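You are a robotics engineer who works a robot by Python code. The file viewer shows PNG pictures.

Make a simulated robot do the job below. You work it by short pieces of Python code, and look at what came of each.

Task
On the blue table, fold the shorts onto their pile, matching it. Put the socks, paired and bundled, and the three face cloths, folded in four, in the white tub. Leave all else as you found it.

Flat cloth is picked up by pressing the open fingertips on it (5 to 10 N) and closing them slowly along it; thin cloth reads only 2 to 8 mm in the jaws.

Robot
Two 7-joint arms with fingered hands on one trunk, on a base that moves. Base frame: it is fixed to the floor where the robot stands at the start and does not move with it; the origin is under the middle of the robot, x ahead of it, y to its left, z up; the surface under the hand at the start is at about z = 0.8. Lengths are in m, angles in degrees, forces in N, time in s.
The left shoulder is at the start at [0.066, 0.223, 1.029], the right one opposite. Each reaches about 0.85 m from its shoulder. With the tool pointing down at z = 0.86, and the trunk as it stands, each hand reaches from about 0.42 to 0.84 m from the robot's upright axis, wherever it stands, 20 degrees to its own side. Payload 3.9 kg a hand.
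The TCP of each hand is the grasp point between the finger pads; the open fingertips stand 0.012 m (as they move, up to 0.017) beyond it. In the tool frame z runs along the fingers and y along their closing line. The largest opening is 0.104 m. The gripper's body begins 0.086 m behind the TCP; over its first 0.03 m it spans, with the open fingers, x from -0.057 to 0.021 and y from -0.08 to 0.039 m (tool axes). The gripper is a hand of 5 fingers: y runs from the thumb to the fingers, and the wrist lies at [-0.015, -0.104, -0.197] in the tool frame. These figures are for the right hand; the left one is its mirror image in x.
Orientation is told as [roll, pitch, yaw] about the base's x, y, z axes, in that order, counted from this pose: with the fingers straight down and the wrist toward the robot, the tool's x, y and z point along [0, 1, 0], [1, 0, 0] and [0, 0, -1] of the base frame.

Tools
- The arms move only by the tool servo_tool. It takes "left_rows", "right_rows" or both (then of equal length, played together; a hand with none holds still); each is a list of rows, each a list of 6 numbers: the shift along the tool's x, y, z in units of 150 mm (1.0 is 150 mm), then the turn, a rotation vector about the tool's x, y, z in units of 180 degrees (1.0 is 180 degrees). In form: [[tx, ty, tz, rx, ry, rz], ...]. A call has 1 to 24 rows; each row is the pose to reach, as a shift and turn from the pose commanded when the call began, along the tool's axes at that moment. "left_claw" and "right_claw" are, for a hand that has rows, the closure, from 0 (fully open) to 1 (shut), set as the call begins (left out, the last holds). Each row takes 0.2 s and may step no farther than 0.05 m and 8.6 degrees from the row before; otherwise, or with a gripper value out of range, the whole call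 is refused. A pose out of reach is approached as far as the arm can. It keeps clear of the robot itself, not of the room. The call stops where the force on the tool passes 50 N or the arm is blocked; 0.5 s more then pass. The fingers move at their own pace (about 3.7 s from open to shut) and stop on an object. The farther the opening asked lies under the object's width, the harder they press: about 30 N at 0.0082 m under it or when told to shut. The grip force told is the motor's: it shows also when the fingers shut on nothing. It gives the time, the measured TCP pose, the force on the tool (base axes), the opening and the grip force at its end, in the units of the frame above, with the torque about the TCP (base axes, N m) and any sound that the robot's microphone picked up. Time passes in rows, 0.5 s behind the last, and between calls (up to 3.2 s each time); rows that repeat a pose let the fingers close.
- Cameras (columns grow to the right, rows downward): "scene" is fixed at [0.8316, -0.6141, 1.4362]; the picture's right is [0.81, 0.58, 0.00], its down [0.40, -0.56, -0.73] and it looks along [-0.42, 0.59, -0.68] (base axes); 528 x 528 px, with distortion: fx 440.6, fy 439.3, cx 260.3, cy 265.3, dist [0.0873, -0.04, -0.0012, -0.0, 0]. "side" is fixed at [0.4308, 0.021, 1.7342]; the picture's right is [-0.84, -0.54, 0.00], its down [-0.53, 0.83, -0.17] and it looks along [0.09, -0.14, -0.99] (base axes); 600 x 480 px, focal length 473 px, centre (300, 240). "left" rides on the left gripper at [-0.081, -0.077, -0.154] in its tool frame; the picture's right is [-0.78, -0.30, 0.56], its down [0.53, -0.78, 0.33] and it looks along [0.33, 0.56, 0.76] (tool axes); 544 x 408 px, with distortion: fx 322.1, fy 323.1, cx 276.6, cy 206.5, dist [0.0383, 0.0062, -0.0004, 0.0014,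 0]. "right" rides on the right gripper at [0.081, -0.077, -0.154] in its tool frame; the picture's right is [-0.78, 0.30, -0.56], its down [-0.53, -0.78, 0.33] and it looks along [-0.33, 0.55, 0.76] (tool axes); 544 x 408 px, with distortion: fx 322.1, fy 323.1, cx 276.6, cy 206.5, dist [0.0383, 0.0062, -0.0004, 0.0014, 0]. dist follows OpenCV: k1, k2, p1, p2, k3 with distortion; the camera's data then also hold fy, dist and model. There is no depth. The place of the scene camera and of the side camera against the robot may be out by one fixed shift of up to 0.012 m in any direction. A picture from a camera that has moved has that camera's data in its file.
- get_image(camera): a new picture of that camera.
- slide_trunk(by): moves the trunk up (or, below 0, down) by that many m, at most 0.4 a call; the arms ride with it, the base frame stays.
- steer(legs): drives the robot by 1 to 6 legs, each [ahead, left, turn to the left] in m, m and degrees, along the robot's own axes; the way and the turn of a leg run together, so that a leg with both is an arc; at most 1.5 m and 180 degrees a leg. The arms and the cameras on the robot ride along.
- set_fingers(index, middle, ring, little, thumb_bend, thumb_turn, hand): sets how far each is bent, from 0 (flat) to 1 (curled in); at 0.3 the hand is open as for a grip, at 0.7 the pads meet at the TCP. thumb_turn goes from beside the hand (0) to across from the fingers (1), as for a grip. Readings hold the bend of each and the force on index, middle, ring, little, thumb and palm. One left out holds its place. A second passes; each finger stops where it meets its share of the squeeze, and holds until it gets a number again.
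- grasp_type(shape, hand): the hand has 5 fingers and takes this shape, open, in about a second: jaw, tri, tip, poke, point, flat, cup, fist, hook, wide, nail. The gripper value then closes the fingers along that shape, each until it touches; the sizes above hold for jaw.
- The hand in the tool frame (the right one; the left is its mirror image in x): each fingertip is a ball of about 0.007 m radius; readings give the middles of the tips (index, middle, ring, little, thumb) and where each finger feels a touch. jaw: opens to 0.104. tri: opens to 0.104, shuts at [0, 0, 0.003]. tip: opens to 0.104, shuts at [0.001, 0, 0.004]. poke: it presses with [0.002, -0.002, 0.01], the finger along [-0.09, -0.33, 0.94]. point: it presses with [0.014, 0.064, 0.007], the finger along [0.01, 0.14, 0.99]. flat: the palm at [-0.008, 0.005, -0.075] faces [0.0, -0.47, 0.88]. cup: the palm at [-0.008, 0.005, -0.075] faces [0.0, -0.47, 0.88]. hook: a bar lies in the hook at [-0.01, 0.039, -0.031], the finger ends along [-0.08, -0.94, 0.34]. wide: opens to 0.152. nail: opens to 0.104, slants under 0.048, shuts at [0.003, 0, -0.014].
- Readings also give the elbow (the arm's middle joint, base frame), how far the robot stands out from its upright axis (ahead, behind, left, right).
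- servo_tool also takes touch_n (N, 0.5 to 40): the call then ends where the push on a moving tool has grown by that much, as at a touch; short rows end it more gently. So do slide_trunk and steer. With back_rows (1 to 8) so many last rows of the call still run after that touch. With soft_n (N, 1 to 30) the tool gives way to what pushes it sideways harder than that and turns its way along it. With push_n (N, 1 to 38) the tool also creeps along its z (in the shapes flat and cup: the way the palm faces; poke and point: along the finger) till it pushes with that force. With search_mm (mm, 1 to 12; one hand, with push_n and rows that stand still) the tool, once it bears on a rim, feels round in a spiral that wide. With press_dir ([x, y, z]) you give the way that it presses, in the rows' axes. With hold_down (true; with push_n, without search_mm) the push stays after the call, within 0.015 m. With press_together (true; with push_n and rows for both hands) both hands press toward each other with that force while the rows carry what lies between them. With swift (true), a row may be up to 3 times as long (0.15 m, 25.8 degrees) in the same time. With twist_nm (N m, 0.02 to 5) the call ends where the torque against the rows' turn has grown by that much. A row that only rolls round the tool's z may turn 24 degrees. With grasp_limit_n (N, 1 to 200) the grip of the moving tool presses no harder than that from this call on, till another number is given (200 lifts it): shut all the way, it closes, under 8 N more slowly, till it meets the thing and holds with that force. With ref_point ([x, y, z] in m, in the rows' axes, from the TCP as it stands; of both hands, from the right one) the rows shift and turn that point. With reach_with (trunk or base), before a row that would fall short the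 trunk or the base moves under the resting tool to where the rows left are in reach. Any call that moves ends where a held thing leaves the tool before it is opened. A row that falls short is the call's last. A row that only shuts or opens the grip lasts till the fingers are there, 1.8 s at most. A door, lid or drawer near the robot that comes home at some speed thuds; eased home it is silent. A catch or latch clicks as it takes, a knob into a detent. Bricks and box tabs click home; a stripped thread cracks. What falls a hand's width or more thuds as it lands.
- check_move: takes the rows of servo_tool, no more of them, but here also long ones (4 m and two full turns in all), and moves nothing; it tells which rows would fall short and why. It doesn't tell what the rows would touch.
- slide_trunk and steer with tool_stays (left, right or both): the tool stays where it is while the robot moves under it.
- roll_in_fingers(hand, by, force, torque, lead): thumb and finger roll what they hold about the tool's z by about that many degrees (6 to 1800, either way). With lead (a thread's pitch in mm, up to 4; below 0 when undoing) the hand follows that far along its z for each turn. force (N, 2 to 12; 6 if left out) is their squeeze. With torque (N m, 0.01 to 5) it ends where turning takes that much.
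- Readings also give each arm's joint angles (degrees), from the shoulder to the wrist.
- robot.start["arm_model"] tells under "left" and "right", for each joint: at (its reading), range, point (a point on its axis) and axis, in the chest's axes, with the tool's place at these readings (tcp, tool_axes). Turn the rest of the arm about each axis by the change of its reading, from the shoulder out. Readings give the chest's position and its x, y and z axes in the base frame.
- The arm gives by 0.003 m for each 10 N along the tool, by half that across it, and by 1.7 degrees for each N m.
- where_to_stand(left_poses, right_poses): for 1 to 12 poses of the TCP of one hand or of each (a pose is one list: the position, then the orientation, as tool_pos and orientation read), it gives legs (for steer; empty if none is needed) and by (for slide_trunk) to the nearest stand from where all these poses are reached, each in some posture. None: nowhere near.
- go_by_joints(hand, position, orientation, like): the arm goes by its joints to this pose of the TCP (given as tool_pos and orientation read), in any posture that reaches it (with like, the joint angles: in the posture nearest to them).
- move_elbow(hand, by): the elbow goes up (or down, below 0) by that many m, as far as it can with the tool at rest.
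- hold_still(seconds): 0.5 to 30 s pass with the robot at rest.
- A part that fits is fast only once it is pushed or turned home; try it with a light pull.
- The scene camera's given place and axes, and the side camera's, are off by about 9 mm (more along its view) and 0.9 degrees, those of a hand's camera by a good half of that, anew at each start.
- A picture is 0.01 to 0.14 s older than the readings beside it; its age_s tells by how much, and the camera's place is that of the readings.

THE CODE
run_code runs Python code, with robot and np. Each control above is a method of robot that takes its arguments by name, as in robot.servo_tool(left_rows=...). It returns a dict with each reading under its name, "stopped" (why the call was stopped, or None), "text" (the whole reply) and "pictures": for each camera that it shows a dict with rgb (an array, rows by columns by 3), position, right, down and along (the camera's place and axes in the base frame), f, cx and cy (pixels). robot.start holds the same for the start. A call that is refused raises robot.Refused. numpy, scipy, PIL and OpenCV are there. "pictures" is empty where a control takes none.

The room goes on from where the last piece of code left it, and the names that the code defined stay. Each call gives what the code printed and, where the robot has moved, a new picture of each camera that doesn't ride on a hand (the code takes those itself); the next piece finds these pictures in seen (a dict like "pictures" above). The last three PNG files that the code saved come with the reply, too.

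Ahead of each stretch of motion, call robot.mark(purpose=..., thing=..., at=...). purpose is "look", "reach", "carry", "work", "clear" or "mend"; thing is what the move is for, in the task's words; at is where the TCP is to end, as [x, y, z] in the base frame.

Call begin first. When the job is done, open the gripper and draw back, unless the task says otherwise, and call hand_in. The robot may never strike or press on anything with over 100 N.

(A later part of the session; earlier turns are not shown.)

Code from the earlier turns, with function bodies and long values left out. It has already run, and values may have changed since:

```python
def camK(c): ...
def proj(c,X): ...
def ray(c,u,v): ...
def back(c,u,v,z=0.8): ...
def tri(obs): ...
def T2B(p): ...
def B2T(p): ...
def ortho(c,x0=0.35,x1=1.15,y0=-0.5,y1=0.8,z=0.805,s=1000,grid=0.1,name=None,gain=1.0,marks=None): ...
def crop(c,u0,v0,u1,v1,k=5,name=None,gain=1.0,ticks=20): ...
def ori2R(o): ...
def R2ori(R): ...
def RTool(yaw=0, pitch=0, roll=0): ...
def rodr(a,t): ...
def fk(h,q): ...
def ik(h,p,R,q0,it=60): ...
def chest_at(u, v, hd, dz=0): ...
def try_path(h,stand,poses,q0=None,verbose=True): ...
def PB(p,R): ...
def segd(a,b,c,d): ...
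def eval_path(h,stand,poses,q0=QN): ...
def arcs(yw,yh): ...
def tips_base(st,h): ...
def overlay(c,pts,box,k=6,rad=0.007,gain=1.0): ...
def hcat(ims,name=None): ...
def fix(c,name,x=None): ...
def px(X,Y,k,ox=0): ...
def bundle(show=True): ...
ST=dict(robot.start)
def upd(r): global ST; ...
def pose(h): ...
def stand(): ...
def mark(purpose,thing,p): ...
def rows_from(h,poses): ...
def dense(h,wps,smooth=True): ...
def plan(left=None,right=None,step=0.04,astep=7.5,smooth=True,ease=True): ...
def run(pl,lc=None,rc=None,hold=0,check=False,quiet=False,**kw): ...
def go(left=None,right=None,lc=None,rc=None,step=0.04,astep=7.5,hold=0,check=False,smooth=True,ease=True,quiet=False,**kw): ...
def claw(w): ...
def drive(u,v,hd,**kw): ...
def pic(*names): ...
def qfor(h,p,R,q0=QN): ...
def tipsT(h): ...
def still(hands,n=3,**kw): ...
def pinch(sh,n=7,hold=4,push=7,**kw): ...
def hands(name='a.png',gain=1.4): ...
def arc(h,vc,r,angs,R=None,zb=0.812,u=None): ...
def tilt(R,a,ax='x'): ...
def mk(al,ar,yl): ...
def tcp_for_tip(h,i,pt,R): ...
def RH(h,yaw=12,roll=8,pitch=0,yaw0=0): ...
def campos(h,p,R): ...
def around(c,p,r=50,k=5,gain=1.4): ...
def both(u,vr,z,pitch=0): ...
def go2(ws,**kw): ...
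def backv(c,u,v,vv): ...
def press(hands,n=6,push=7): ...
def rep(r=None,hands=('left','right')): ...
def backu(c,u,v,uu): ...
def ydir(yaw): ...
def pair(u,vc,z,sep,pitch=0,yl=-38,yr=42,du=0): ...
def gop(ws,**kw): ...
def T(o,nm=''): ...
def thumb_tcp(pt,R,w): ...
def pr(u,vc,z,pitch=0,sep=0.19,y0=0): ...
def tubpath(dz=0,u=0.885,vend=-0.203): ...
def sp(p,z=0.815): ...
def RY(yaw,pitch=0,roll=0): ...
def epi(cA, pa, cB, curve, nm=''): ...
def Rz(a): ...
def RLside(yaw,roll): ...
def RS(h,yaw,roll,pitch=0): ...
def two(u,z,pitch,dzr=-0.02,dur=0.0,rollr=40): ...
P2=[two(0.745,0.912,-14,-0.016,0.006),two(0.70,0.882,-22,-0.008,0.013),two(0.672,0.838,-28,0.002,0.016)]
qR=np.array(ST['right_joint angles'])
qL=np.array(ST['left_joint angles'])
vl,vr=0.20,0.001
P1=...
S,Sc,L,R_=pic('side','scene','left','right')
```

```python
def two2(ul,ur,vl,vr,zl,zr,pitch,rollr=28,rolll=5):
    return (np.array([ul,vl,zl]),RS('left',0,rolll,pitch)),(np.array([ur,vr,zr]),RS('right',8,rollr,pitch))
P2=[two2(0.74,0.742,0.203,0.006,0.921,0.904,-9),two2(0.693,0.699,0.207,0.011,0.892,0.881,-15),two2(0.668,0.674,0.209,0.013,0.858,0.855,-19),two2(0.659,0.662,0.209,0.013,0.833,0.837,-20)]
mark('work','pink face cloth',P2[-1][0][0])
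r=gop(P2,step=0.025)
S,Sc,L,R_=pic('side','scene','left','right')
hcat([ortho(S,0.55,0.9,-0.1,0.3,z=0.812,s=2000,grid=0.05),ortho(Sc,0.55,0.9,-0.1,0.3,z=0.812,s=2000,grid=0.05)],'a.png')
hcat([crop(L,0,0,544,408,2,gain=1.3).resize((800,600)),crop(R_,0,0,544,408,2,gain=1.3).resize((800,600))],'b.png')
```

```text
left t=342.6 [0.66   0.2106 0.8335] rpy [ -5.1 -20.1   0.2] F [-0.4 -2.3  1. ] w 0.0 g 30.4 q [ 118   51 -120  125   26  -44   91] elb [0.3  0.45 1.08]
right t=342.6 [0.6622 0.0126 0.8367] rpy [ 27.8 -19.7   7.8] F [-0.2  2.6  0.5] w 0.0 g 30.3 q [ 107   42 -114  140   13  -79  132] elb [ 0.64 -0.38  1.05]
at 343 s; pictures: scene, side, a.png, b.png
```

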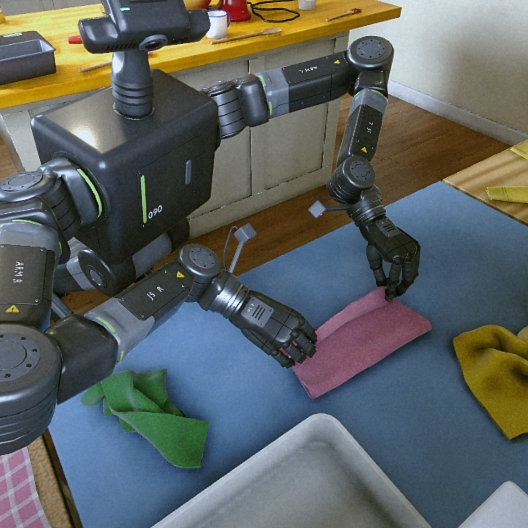

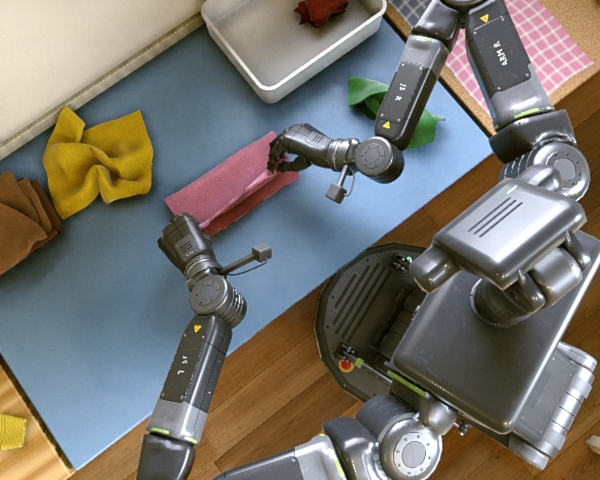

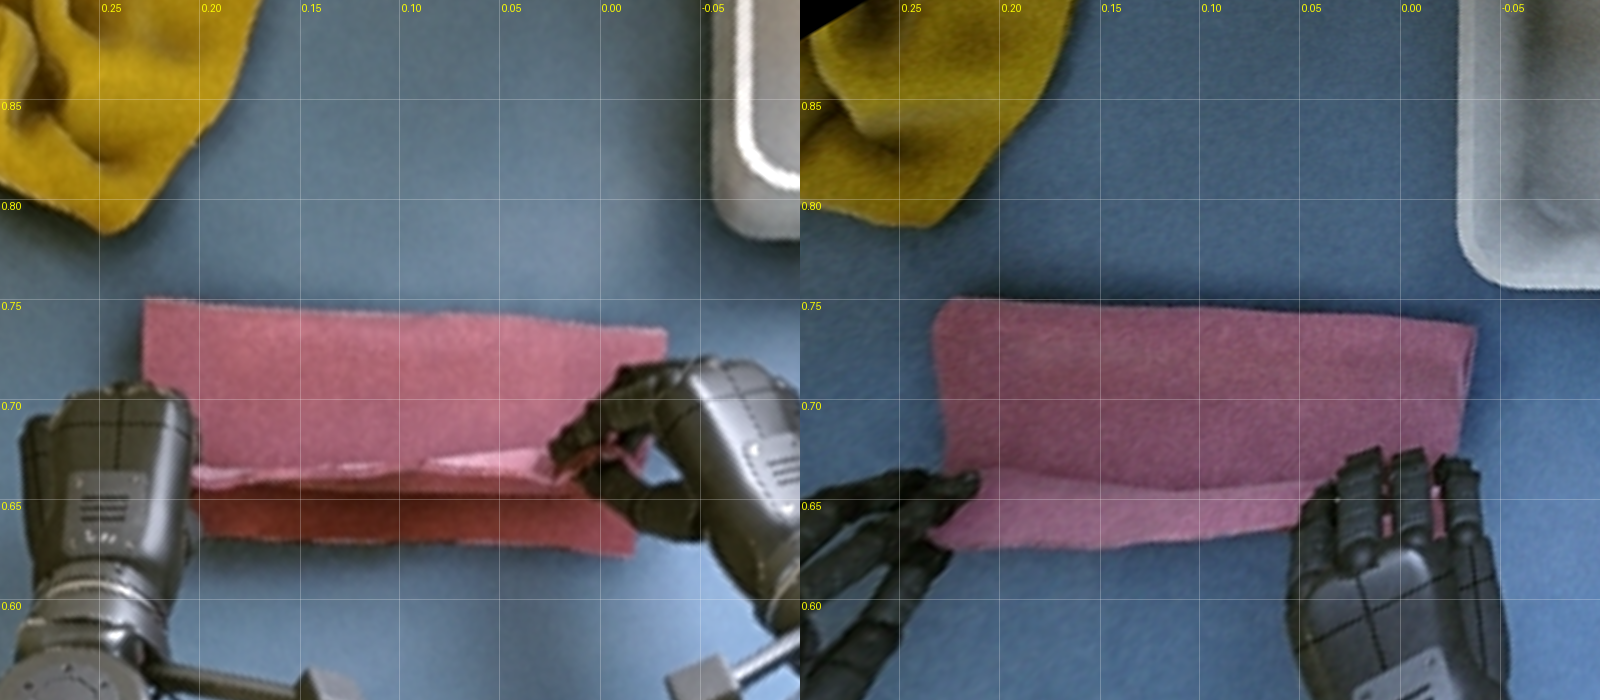

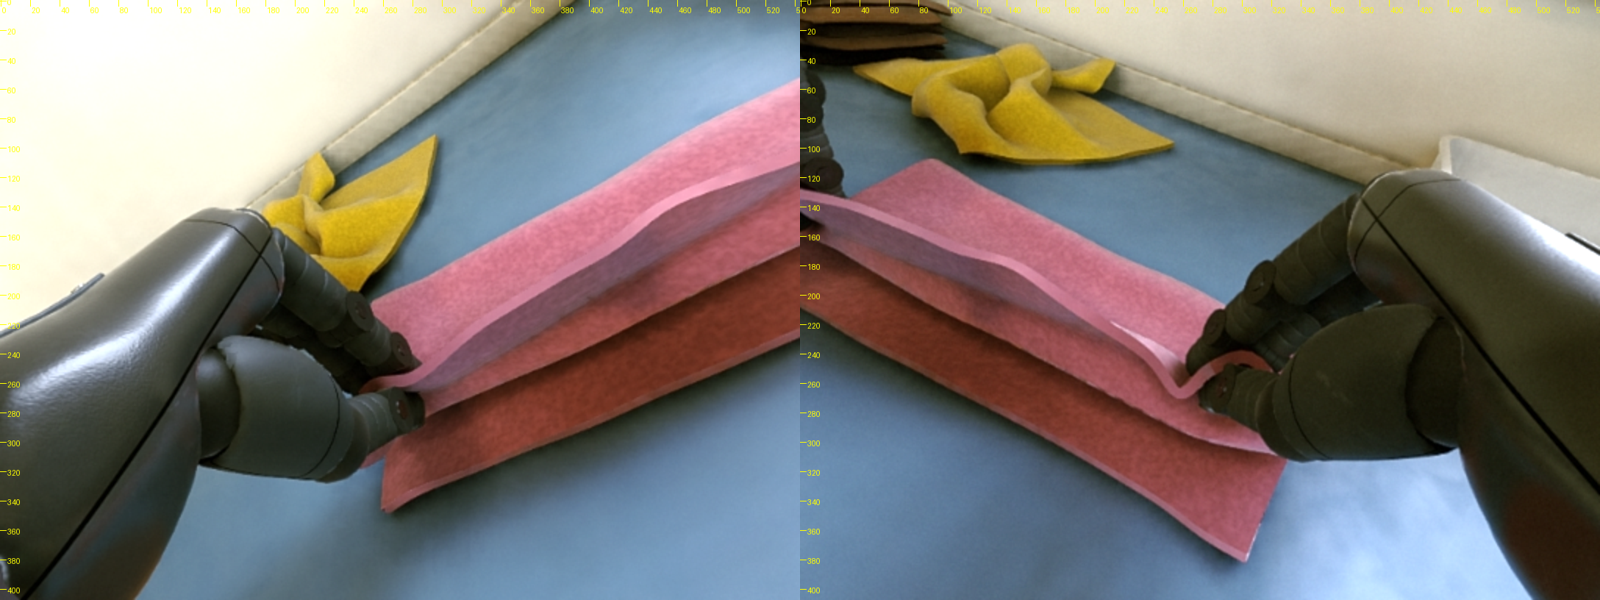

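```python
P3=[two2(0.682,0.687,0.208,0.013,0.872,0.868,-18),two2(0.715,0.722,0.206,0.011,0.893,0.883,-15),two2(0.702,0.710,0.207,0.012,0.868,0.863,-20),two2(0.683,0.690,0.208,0.013,0.834,0.837,-24)]
mark('work','pink face cloth',P3[-1][0][0])
r=gop(P3,step=0.022)
S,Sc,L,R_=pic('side','scene','left','right')
hcat([ortho(S,0.55,0.9,-0.1,0.3,z=0.812,s=2000,grid=0.05),ortho(Sc,0.55,0.9,-0.1,0.3,z=0.812,s=2000,grid=0.05)],'a.png')
```

```text
left t=344.7 [0.6831 0.2081 0.8334] rpy [ -5.  -24.3  -0.1] F [ 0.4 -1.   1.2] w 0.0 g 29.8 q [ 114   49 -118  122   19  -44   94] elb [0.31 0.45 1.07]
right t=344.7 [0.6903 0.0123 0.8367] rpy [ 27.4 -24.    8.4] F [0.  1.2 0.5] w 0.0 g 30.2 q [ 106   44 -114  137    7  -76  130] elb [ 0.64 -0.39  1.04]
at 345 s; pictures: scene, side, a.png
```

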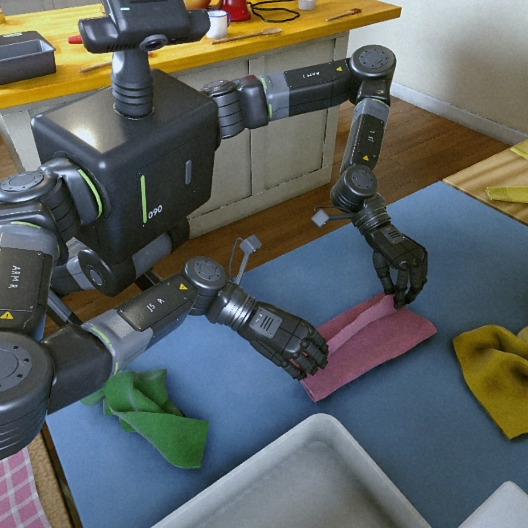

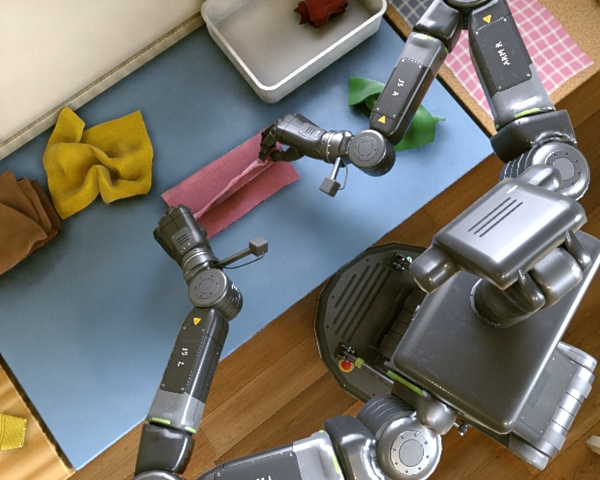

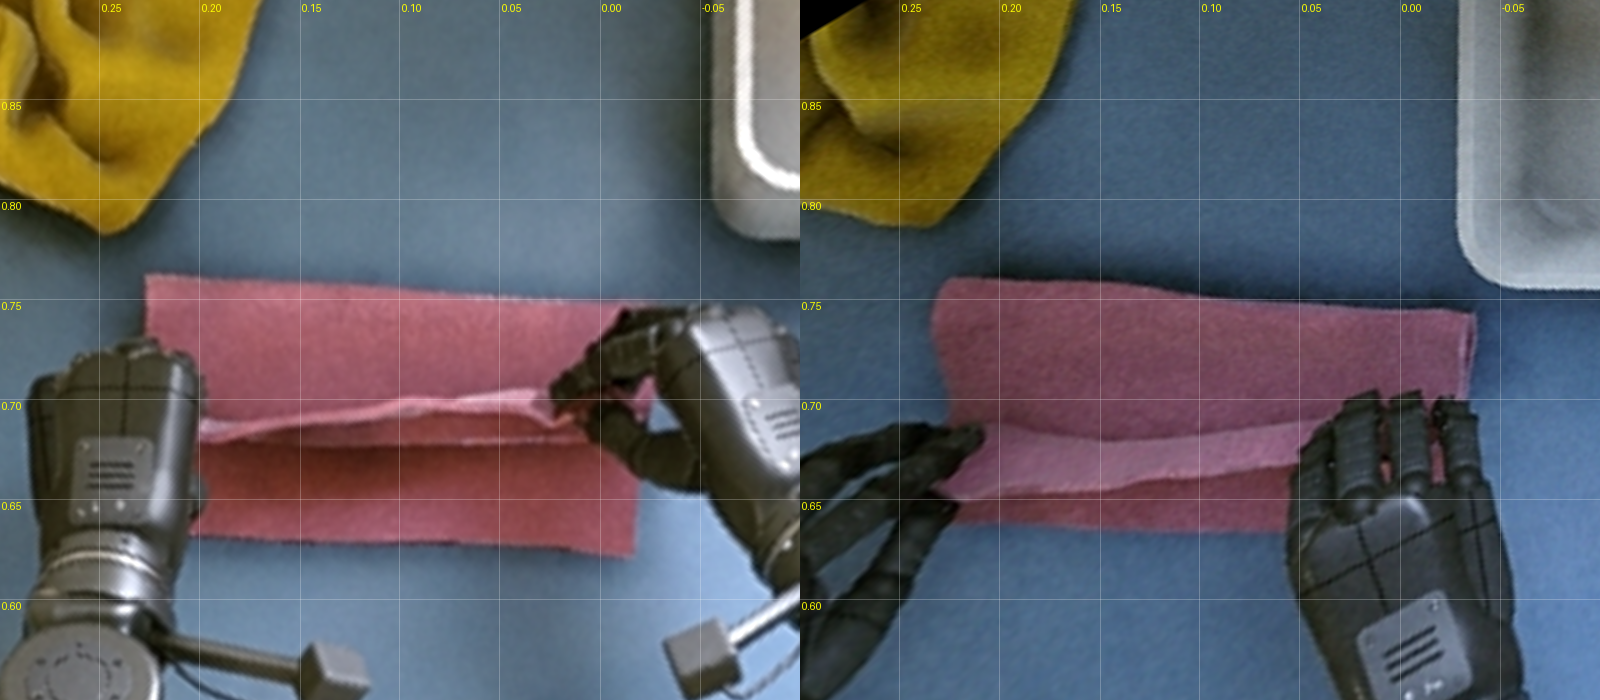

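```python
mark('clear','pink face cloth',(0.63,0.36,0.93))
r=gop([two2(0.682,0.689,0.208,0.013,0.839,0.842,-20)],lc=claw(0.045),rc=claw(0.045),hold=1,quiet=True)
Wl=[((0.655,0.21,0.842),RS('left',0,5,-10)),((0.635,0.22,0.862),RS('left',-4,4,-4)),((0.63,0.29,0.92),RTool(-12)),((0.63,0.36,0.93),RTool(-15))]
Wr=[((0.66,0.012,0.846),RS('right',12,22,-10)),((0.64,0.008,0.866),RS('right',22,14,-4)),((0.65,-0.02,0.93),RTool(50)),((0.675,-0.03,0.95),RTool(80))]
r=go(left=Wl,right=Wr,step=0.025)
S,Sc,L,R_=pic('side','scene','left','right')
hcat([ortho(S,0.55,0.9,-0.1,0.3,z=0.812,s=2000,grid=0.05),ortho(Sc,0.55,0.9,-0.1,0.3,z=0.812,s=2000,grid=0.05)],'a.png')
hcat([ortho(L,0.55,0.9,-0.1,0.3,z=0.812,s=2000,grid=0.05),ortho(R_,0.55,0.9,-0.1,0.3,z=0.812,s=2000,grid=0.05)],'b.png')
```

```text
left t=348.9 [0.6301 0.3607 0.9305] rpy [ -0.1   0.2 -14.8] F [ 0.5 -0.5  0.5] w 0.046 g 0.1 q [ 136   60 -119   99  107  -53    1] elb [0.24 0.46 1.13]
right t=348.9 [ 0.6746 -0.0298  0.95  ] rpy [ 0.1  0.  79.9] F [-0.2  0.2  0.3] w 0.0448 g 0.0 q [ 129   52 -102  114  109  -55    1] elb [ 0.6  -0.43  1.13]
at 349 s; pictures: scene, side, a.png, b.png
```

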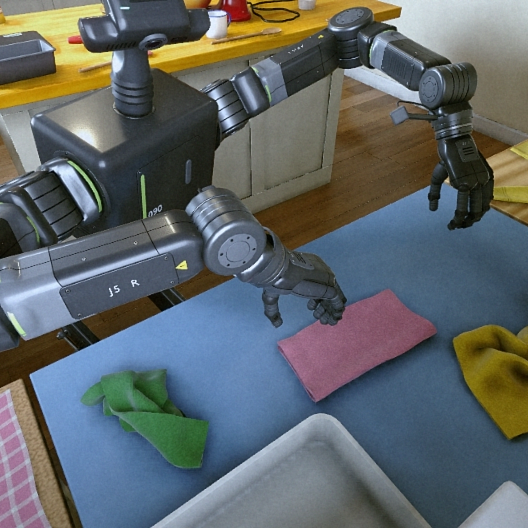

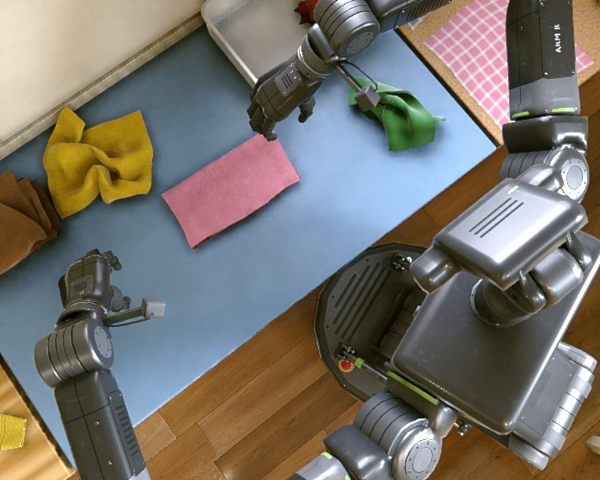

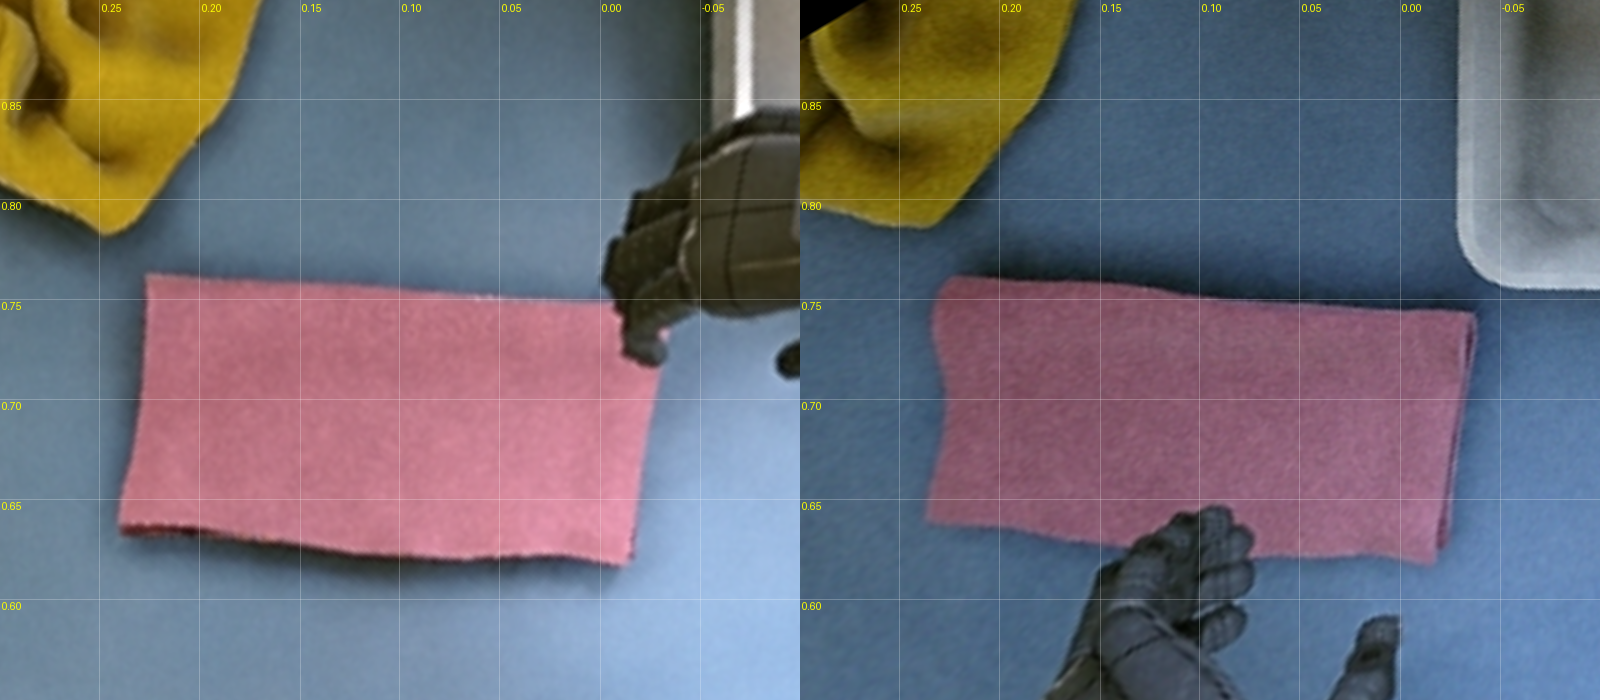

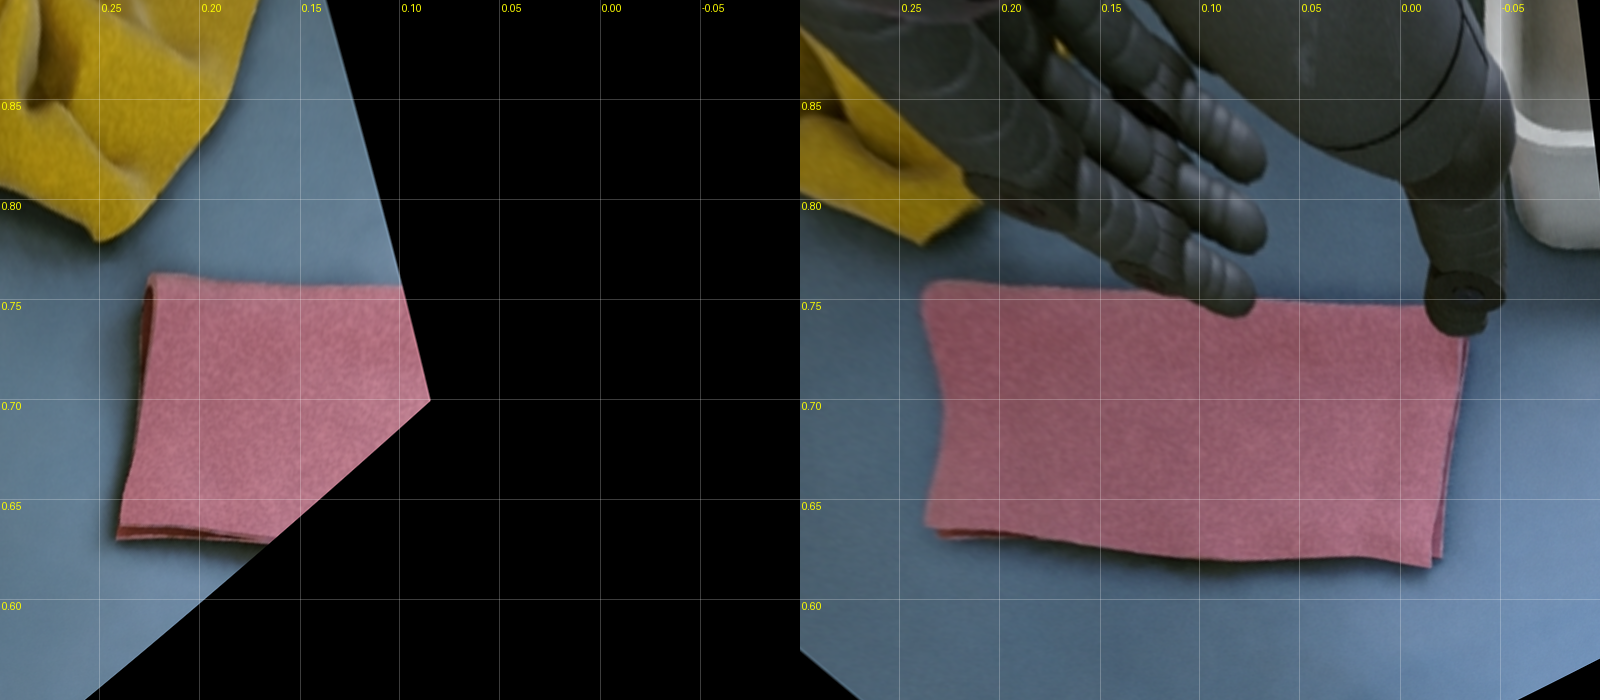

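```python
def midpinch(c,yaw,thing):
    Rm=RTool(yaw)
    mark('reach',thing,(c[0],c[1],0.817))
    go(right=[((c[0]-0.002,c[1]-0.03,0.89),Rm),((c[0],c[1],0.824),Rm)],rc=claw(0.05),step=0.035)
    press(['right'],5,8)
    pinch({'right':(0,0,0)},n=1,hold=1,push=8)
midpinch((0.686,0.103),86,'pink face cloth')
mark('work','pink face cloth',(0.72,0.08,0.985))
r=go(right=[((0.686,0.103,0.90),RTool(86)),((0.70,0.095,0.965),RTool(87)),((0.74,0.06,1.0),RTool(89))],step=0.03)
S,Sc,L,R_=pic('side','scene','left','right')
p=pose('right')[0]-[0,0,0.06]
hcat([around(S,p,70,5),around(Sc,p,80,4),crop(L,300,0,544,244,3,gain=1.3)],'a.png')
```

```text
right t=351.5 [0.6876 0.103  0.8239] rpy [-0.2  0.  85.9] F [0.2 0.4 0.5] w 0.0494 g 0.0 q [ 114   28 -108   98   98  -40    2] elb [ 0.66 -0.3   1.09]
right t=353.0 [0.687  0.1033 0.8164] rpy [-0.3 -0.2 85.8] F [-0.4 -1.1  8.5] w 0.0502 g 0.0 q [ 113   28 -108   98   97  -39    2] elb [ 0.66 -0.3   1.08]
right t=356.2 [0.6871 0.1035 0.8174] rpy [-0.3 -0.2 85.9] F [-0.6  0.6  7.7] w 0.0 g 29.7 q [ 113   28 -108   98   97  -39    2] elb [ 0.66 -0.3   1.08]
right t=358.8 [0.7408 0.0599 0.9961] rpy [ 0.   0.3 89.3] F [-0.1  0.3 -0.2] w 0.0 g 29.6 q [123  31 -94  82 119 -65 -19] elb [ 0.64 -0.32  1.14]
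at 359 s; pictures: scene, side
```

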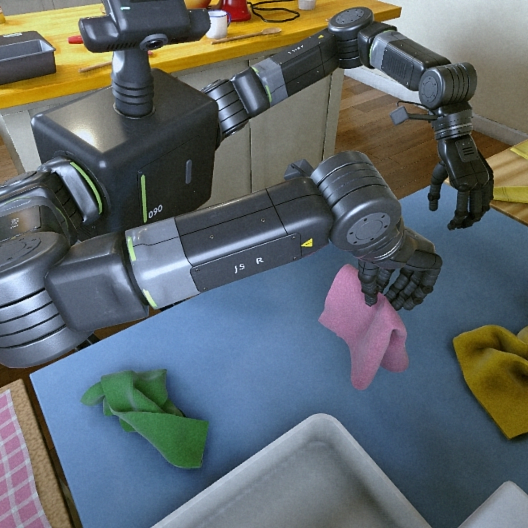

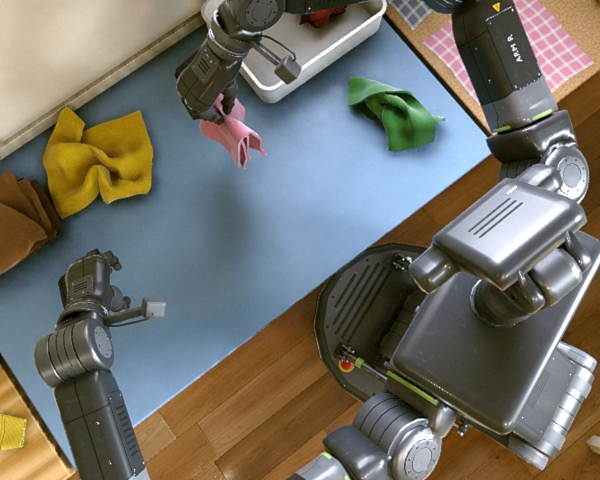

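```python
S,Sc,L,R_=pic('side','scene','left','right')
hcat([around(S,p,60,5,1.1),around(Sc,p,80,4,1.2),crop(R_,130,130,400,400,2,gain=1.3)],'a.png')
```

```text
at 361 s; pictures: a.png
```

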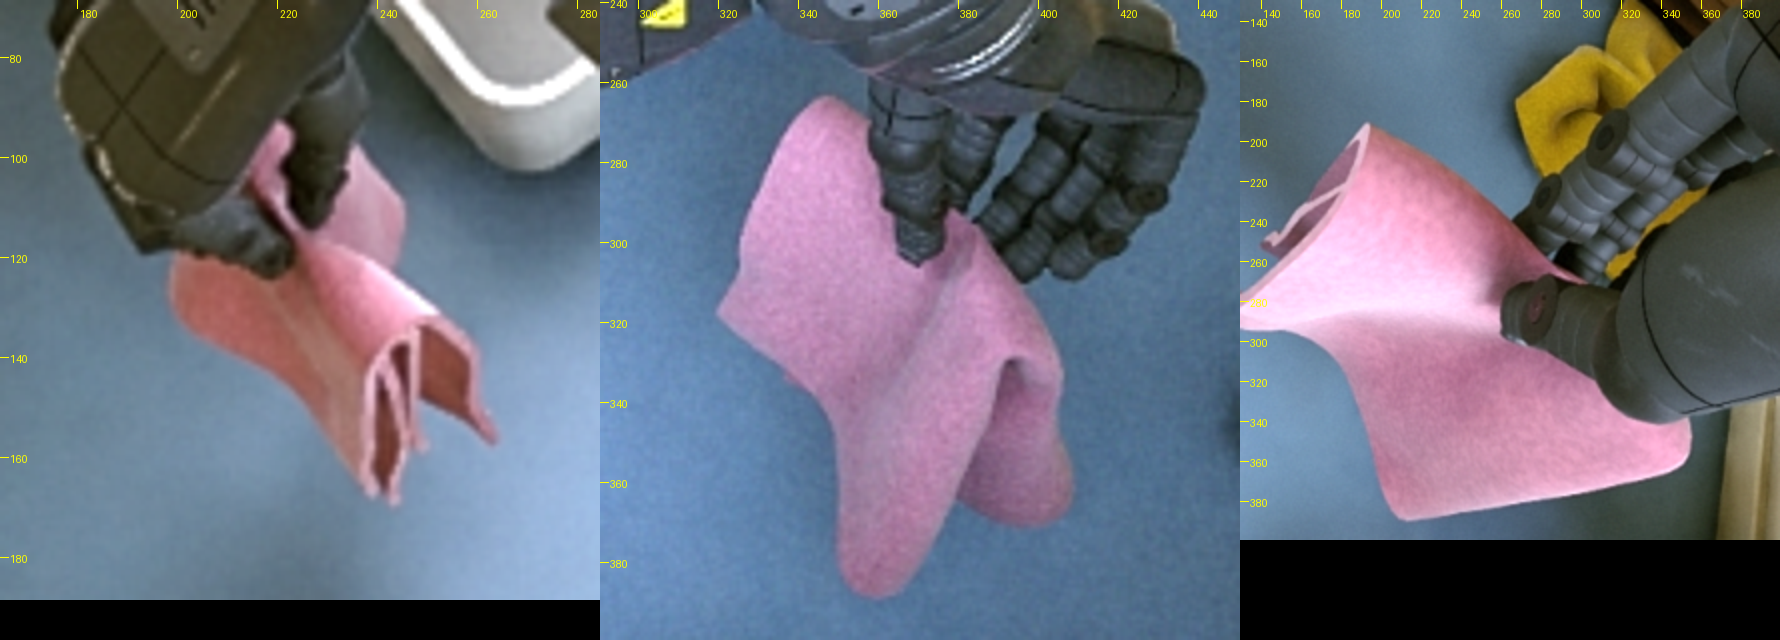

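```python
tcp=pose('right')[0];print(tcp)
for nm,o in [('thumb near',[(Sc,319.5,317),(S,264,157)]),('thumb far',[(Sc,358,389),(S,245,115),(R_,213,389)]),('finger far',[(Sc,398,371),(S,199,127)]),('finger near',[(S,239,168),(R_,141,252)])]:
    x=T(o,nm);print('   rel',np.round(x-tcp,3))
```

```text
[0.74075978 0.0599133  0.9961    ]
thumb near [0.67  0.028 0.897] [[0.9, 0.0], [0.8, 0.1]]
   rel [-0.071 -0.031 -0.099]
thumb far [0.782 0.001 0.863] [[-2.6, 0.4], [-2.3, -3.3], [-4.8, -6.7]]
   rel [ 0.041 -0.059 -0.133]
finger far [0.801 0.081 0.864] [[6.1, -0.1], [4.5, 0.8]]
   rel [ 0.06   0.021 -0.132]
finger near [0.691 0.072 0.858] [[2.5, 1.0], [6.8, -0.8]]
   rel [-0.05   0.012 -0.138]
at 361 s; pictures: none, as the robot has not moved
```

```python
def tubway(u=0.885,dz=0,dv=0):
    a=[((0.83,-0.04,1.015+max(dz-0.02,0)),RTool(90)),((u,-0.108,1.005+max(dz-0.02,0)),RTool(90)),((u,-0.105,0.965+dz),RTool(90)),((u,-0.082,0.945+dz),RTool(90,-6))]
    b=[((u,-0.08,0.922+dz),RTool(90,-12)),((u,-0.145+dv,0.912+dz),RTool(90,-10)),((u,-0.198+dv,0.888+dz),RTool(90,-6)),((u,-0.228+dv,0.862+dz),RTool(90,-2)),((u,-0.218+dv,0.843+dz),RTool(90)),((u,-0.204+dv,0.835+dz),RTool(90))]
    return a,b
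a_,b_=tubway()
mark('carry','pink face cloth',b_[-1][0])
r=go(right=a_,step=0.03)
r=go(right=b_,step=0.02)
S,Sc,L,R_=pic('side','scene','left','right')
hcat([crop(S,190,0,400,120,4,gain=1.1),crop(R_,0,0,544,408,2,gain=1.4)],'a.png')
```

```text
right t=363.3 [ 0.884  -0.0827  0.9443] rpy [ 0.2 -5.9 89.7] F [ 0.3 -0.1 -0.4] w 0.0 g 29.8 q [110  41 -87  57 126 -75 -55] elb [ 0.64 -0.37  1.07]
right t=366.4 [ 0.8856 -0.2045  0.8354] rpy [ 0.1  0.  90. ] F [ 0.3 -0.8  3.5] w 0.0 g 30.4 q [101  53 -89  60 124 -75 -68] elb [ 0.62 -0.43  1.03]
at 366 s; pictures: scene, side, a.png
```

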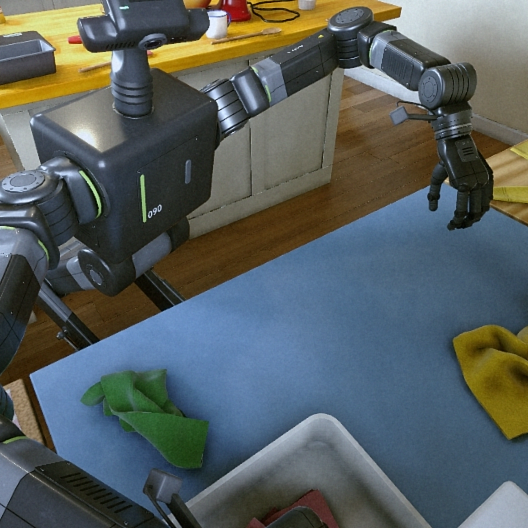

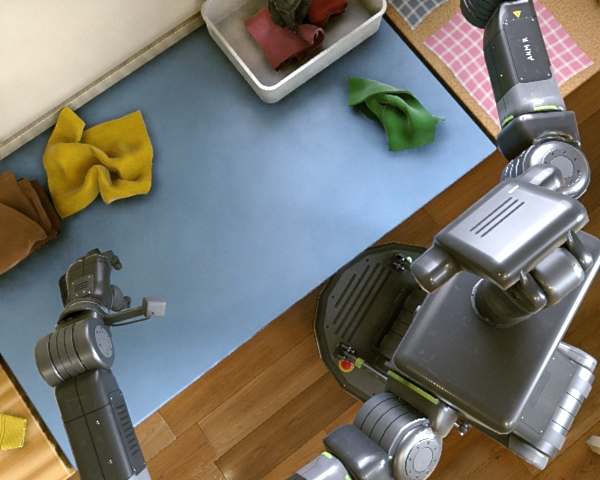

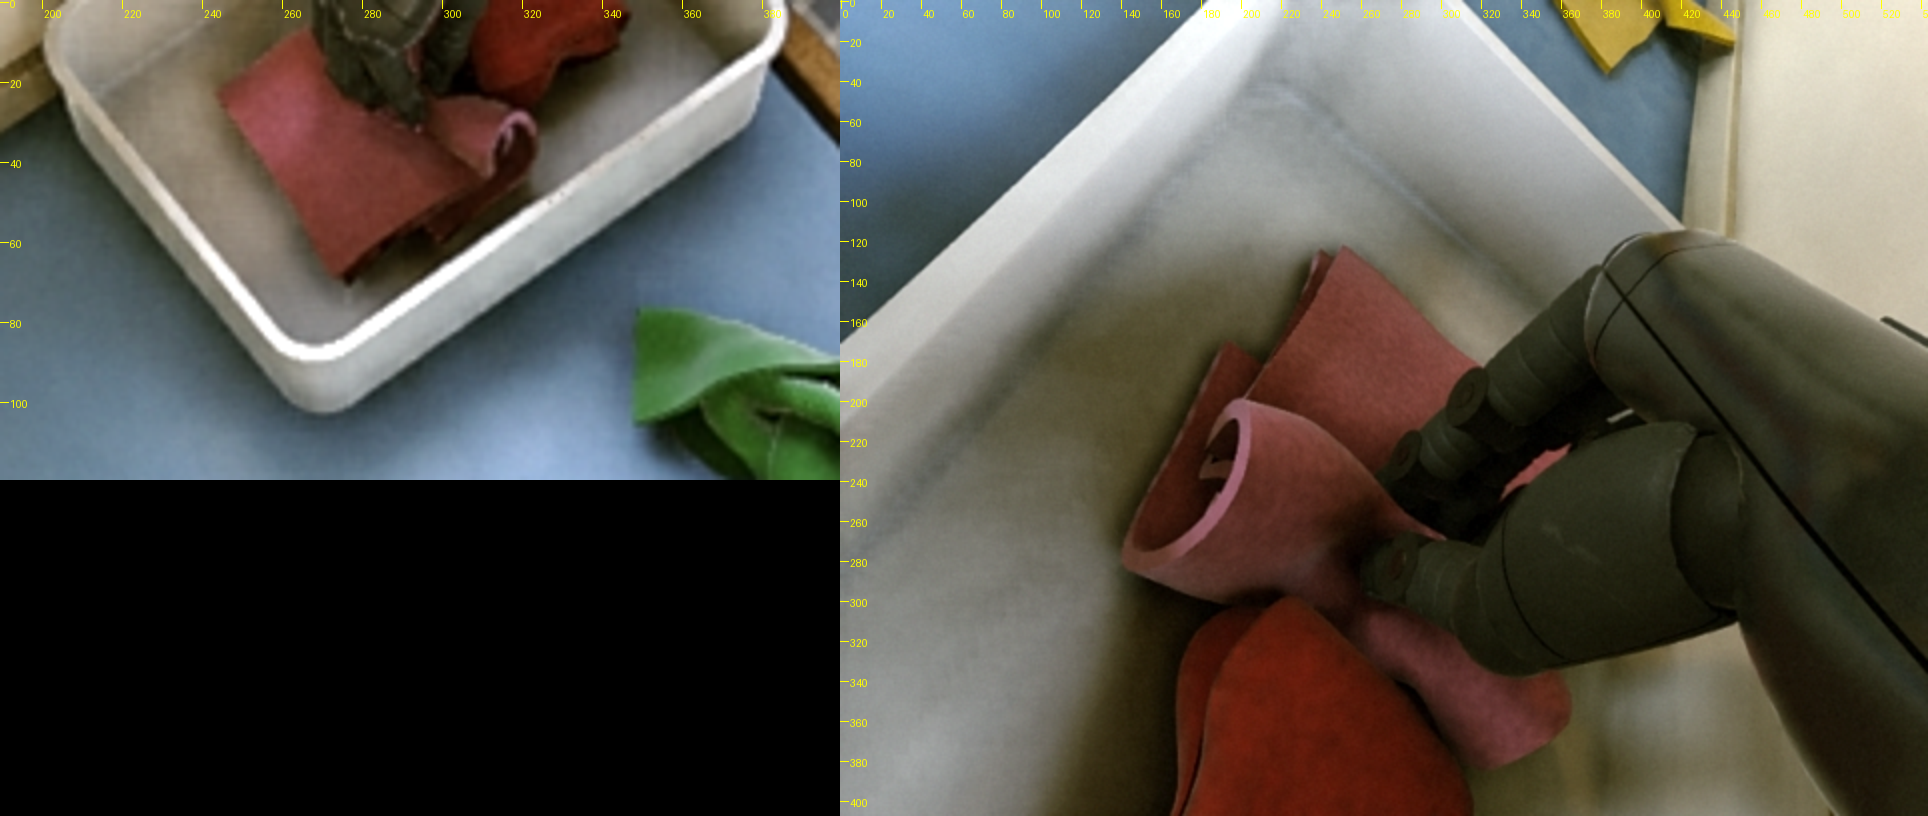

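```python
T([(S,276,70),(R_,252,122)],'top corner')
T([(S,299,60),(R_,195,171)],'bottom corner')
T([(S,323,37),(R_,141,277)],'fold near')
T([(S,317,28),(R_,202,199)],'ridge near')
print(np.round(B2T(back(S,244.5,23,0.82)),3),np.round(B2T(back(R_,225,299,0.845)),3))
hcat([ortho(S,0.76,1.03,-0.38,-0.04,z=0.812,s=2400,grid=0.02,gain=1.3),ortho(R_,0.76,1.03,-0.38,-0.04,z=0.812,s=2400,grid=0.02,gain=1.5)],'a.png')
```

```text
top corner [ 0.838 -0.119  0.815] [[-0.6, -0.6], [-2.6, -0.6]]
bottom corner [ 0.825 -0.173  0.811] [[0.4, 0.3], [1.9, 0.3]]
fold near [ 0.829 -0.242  0.823] [[1.0, 0.5], [5.8, -0.3]]
ridge near [ 0.828 -0.221  0.874] [[0.8, 0.7], [5.6, 0.7]]
[ 0.961 -0.13   0.82 ] [ 0.859 -0.241  0.845]
at 366 s; pictures: a.png
```

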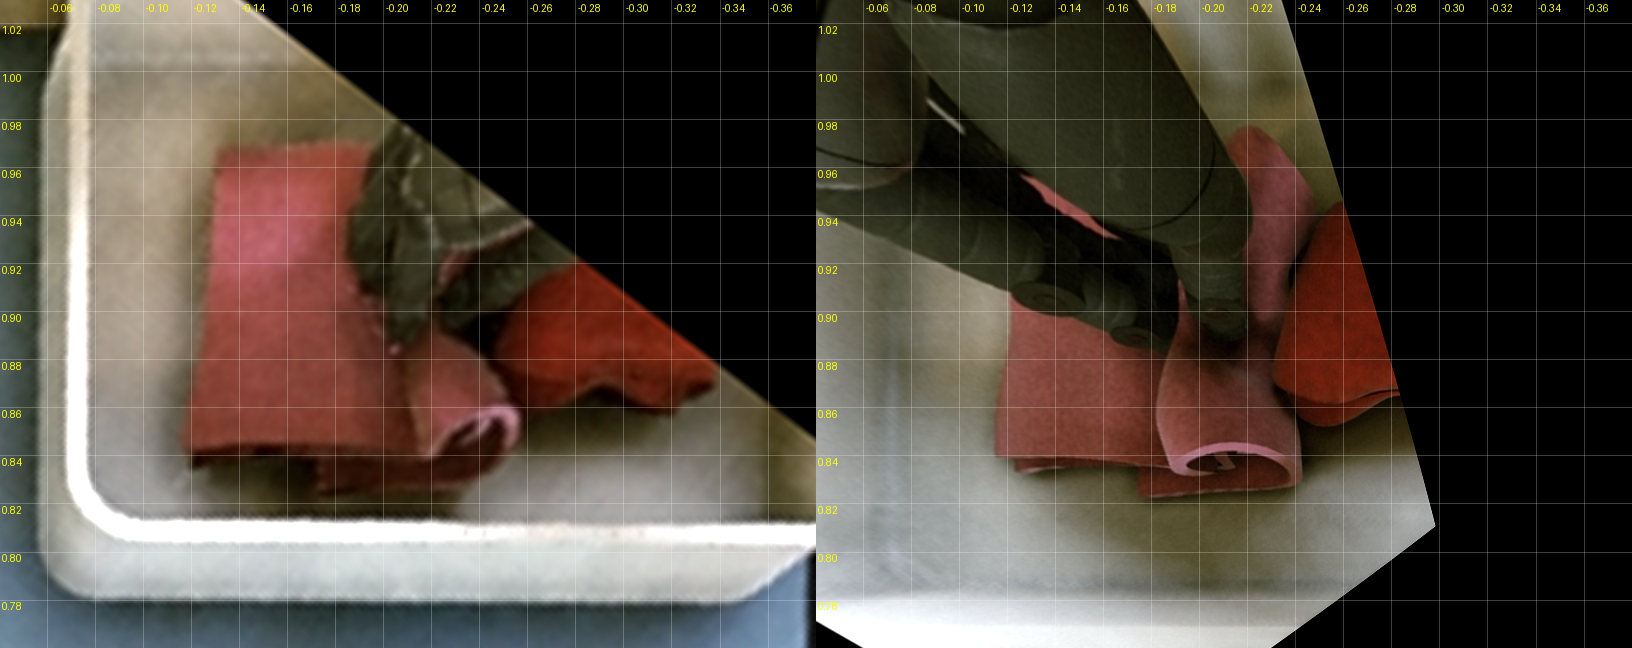

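```python
u=0.885
Wa=[((u,-0.20,0.89),RTool(90,5)),((u,-0.20,0.952),RTool(90,18))]
Wb=[((u,-0.195,0.932),RTool(90,18)),((u,-0.17,0.912),RTool(90,14)),((u,-0.145,0.885),RTool(90,10)),((u,-0.128,0.86),RTool(90,5)),((u,-0.119,0.843),RTool(90,0))]
go(right=Wa+Wb,check=True)
mark('mend','pink face cloth',Wb[-1][0])
r=go(right=Wa,step=0.025,astep=5,hold=2)
S,Sc,L,R_=pic('side','scene','left','right')
hcat([crop(S,190,0,400,120,4,gain=1.1),crop(R_,0,0,544,408,2,gain=1.4)],'a.png')
```

```text
every row is in reach
right fingertips at the last pose, as now bent (base frame): [[0.788, -0.404, 0.838], [0.805, -0.41, 0.836], [0.819, -0.418, 0.842], [0.833, -0.421, 0.854], [0.788, -0.424, 0.839]]
right t=368.8 [ 0.8844 -0.1985  0.95  ] rpy [-0.1 18.  89.9] F [ 0.2  0.2 -0.3] w 0.0 g 29.9 q [118  42 -95  54 112 -92 -56] elb [ 0.64 -0.38  1.1 ]
at 369 s; pictures: scene, side, a.png
```

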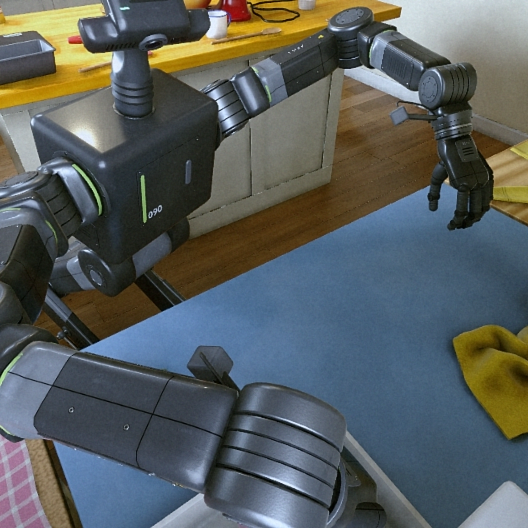

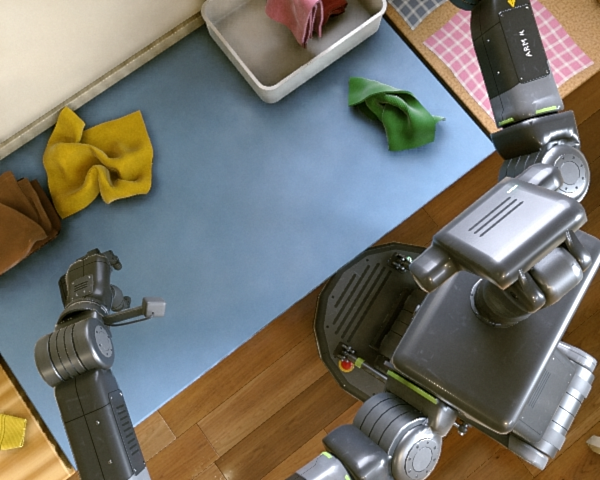

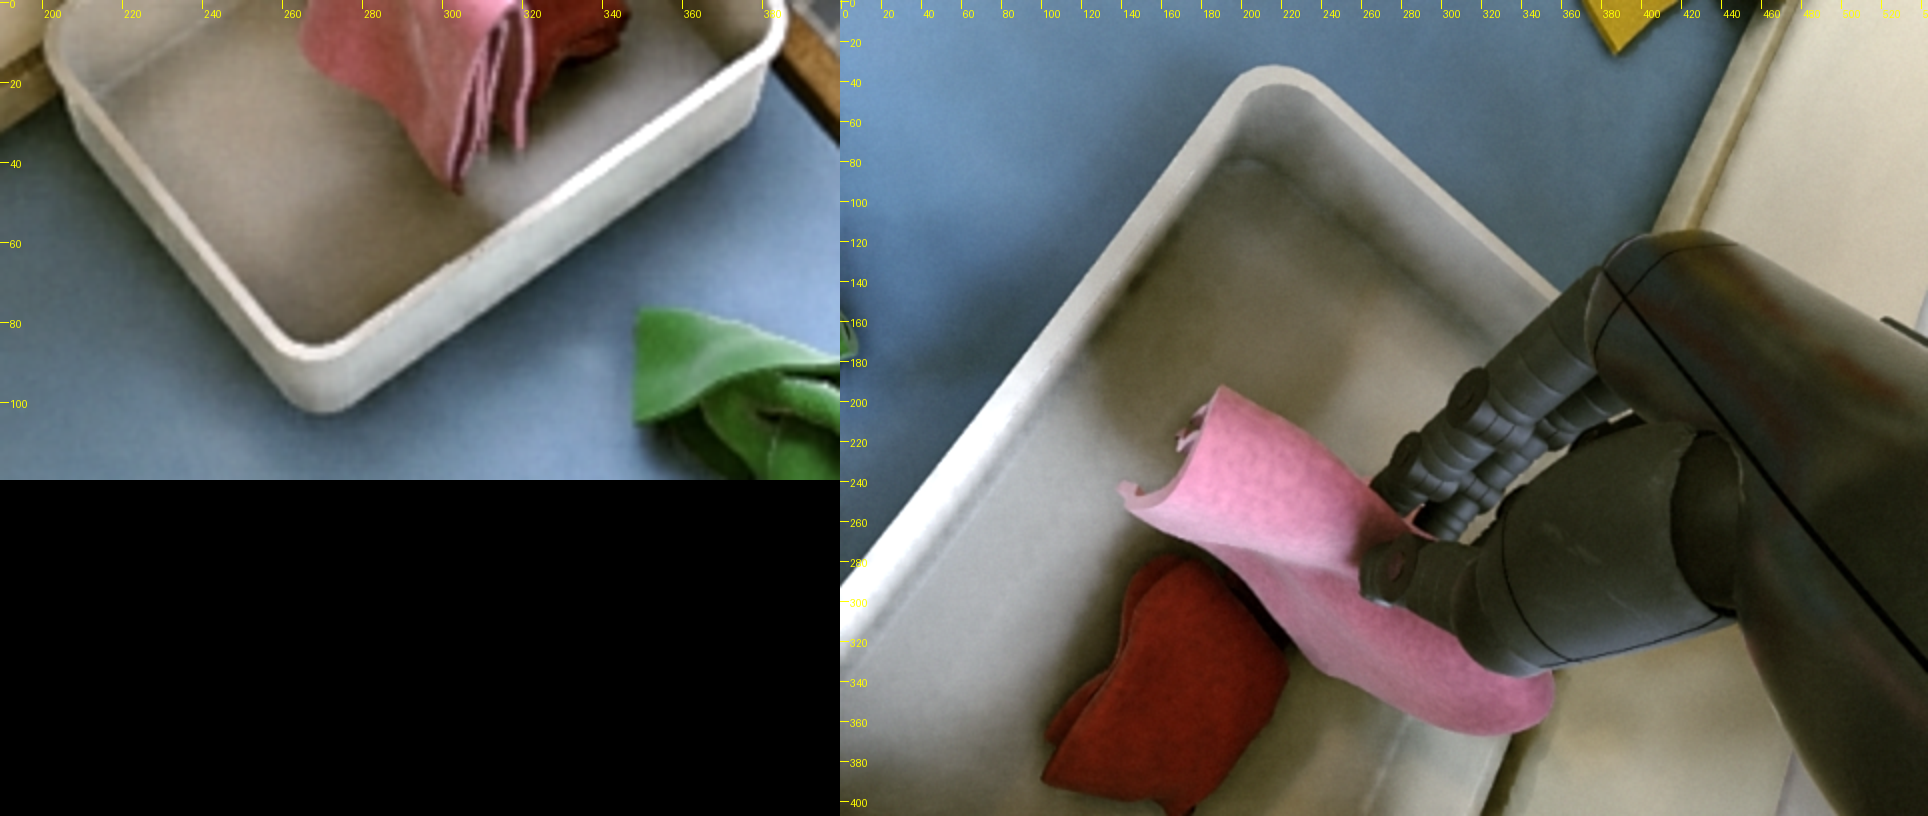

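```python
T([(S,304,47),(R_,169,218)],'finger near')
T([(S,319.5,37),(R_,140,242)],'thumb near')
for z in (0.815,0.825,0.835): print(np.round(B2T(back(S,266,14,z)),3))
print(np.round(B2T(back(R_,325,366,0.83)),3))
```

```text
finger near [ 0.836 -0.197  0.823] [[1.2, 0.4], [3.3, -0.4]]
thumb near [ 0.824 -0.226  0.846] [[0.5, 0.1], [1.4, -0.3]]
[ 0.953 -0.181  0.815]
[ 0.947 -0.177  0.825]
[ 0.941 -0.174  0.835]
[ 1.034 -0.245  0.83 ]
at 369 s; pictures: none, as the robot has not moved
```

```python
Wb=[((u,-0.222,0.952),RTool(90,20)),((u,-0.218,0.936),RTool(90,20)),((u,-0.192,0.924),RTool(90,18)),((u,-0.165,0.905),RTool(90,14)),((u,-0.143,0.88),RTool(90,9)),((u,-0.128,0.858),RTool(90,4)),((u,-0.121,0.844),RTool(90,0))]
r=go(right=Wb,step=0.018)
S,Sc,L,R_=pic('side','scene','left','right')
hcat([crop(S,190,0,400,120,4,gain=1.1),crop(R_,0,0,544,408,2,gain=1.4)],'a.png')
```

```text
right t=373.2 [ 0.8848 -0.1208  0.8452] rpy [-0.2  0.  90.2] F [0.2 0.2 0.8] w 0.0 g 29.8 q [103  45 -90  61 122 -70 -59] elb [ 0.64 -0.39  1.04]
at 373 s; pictures: scene, side, a.png
```

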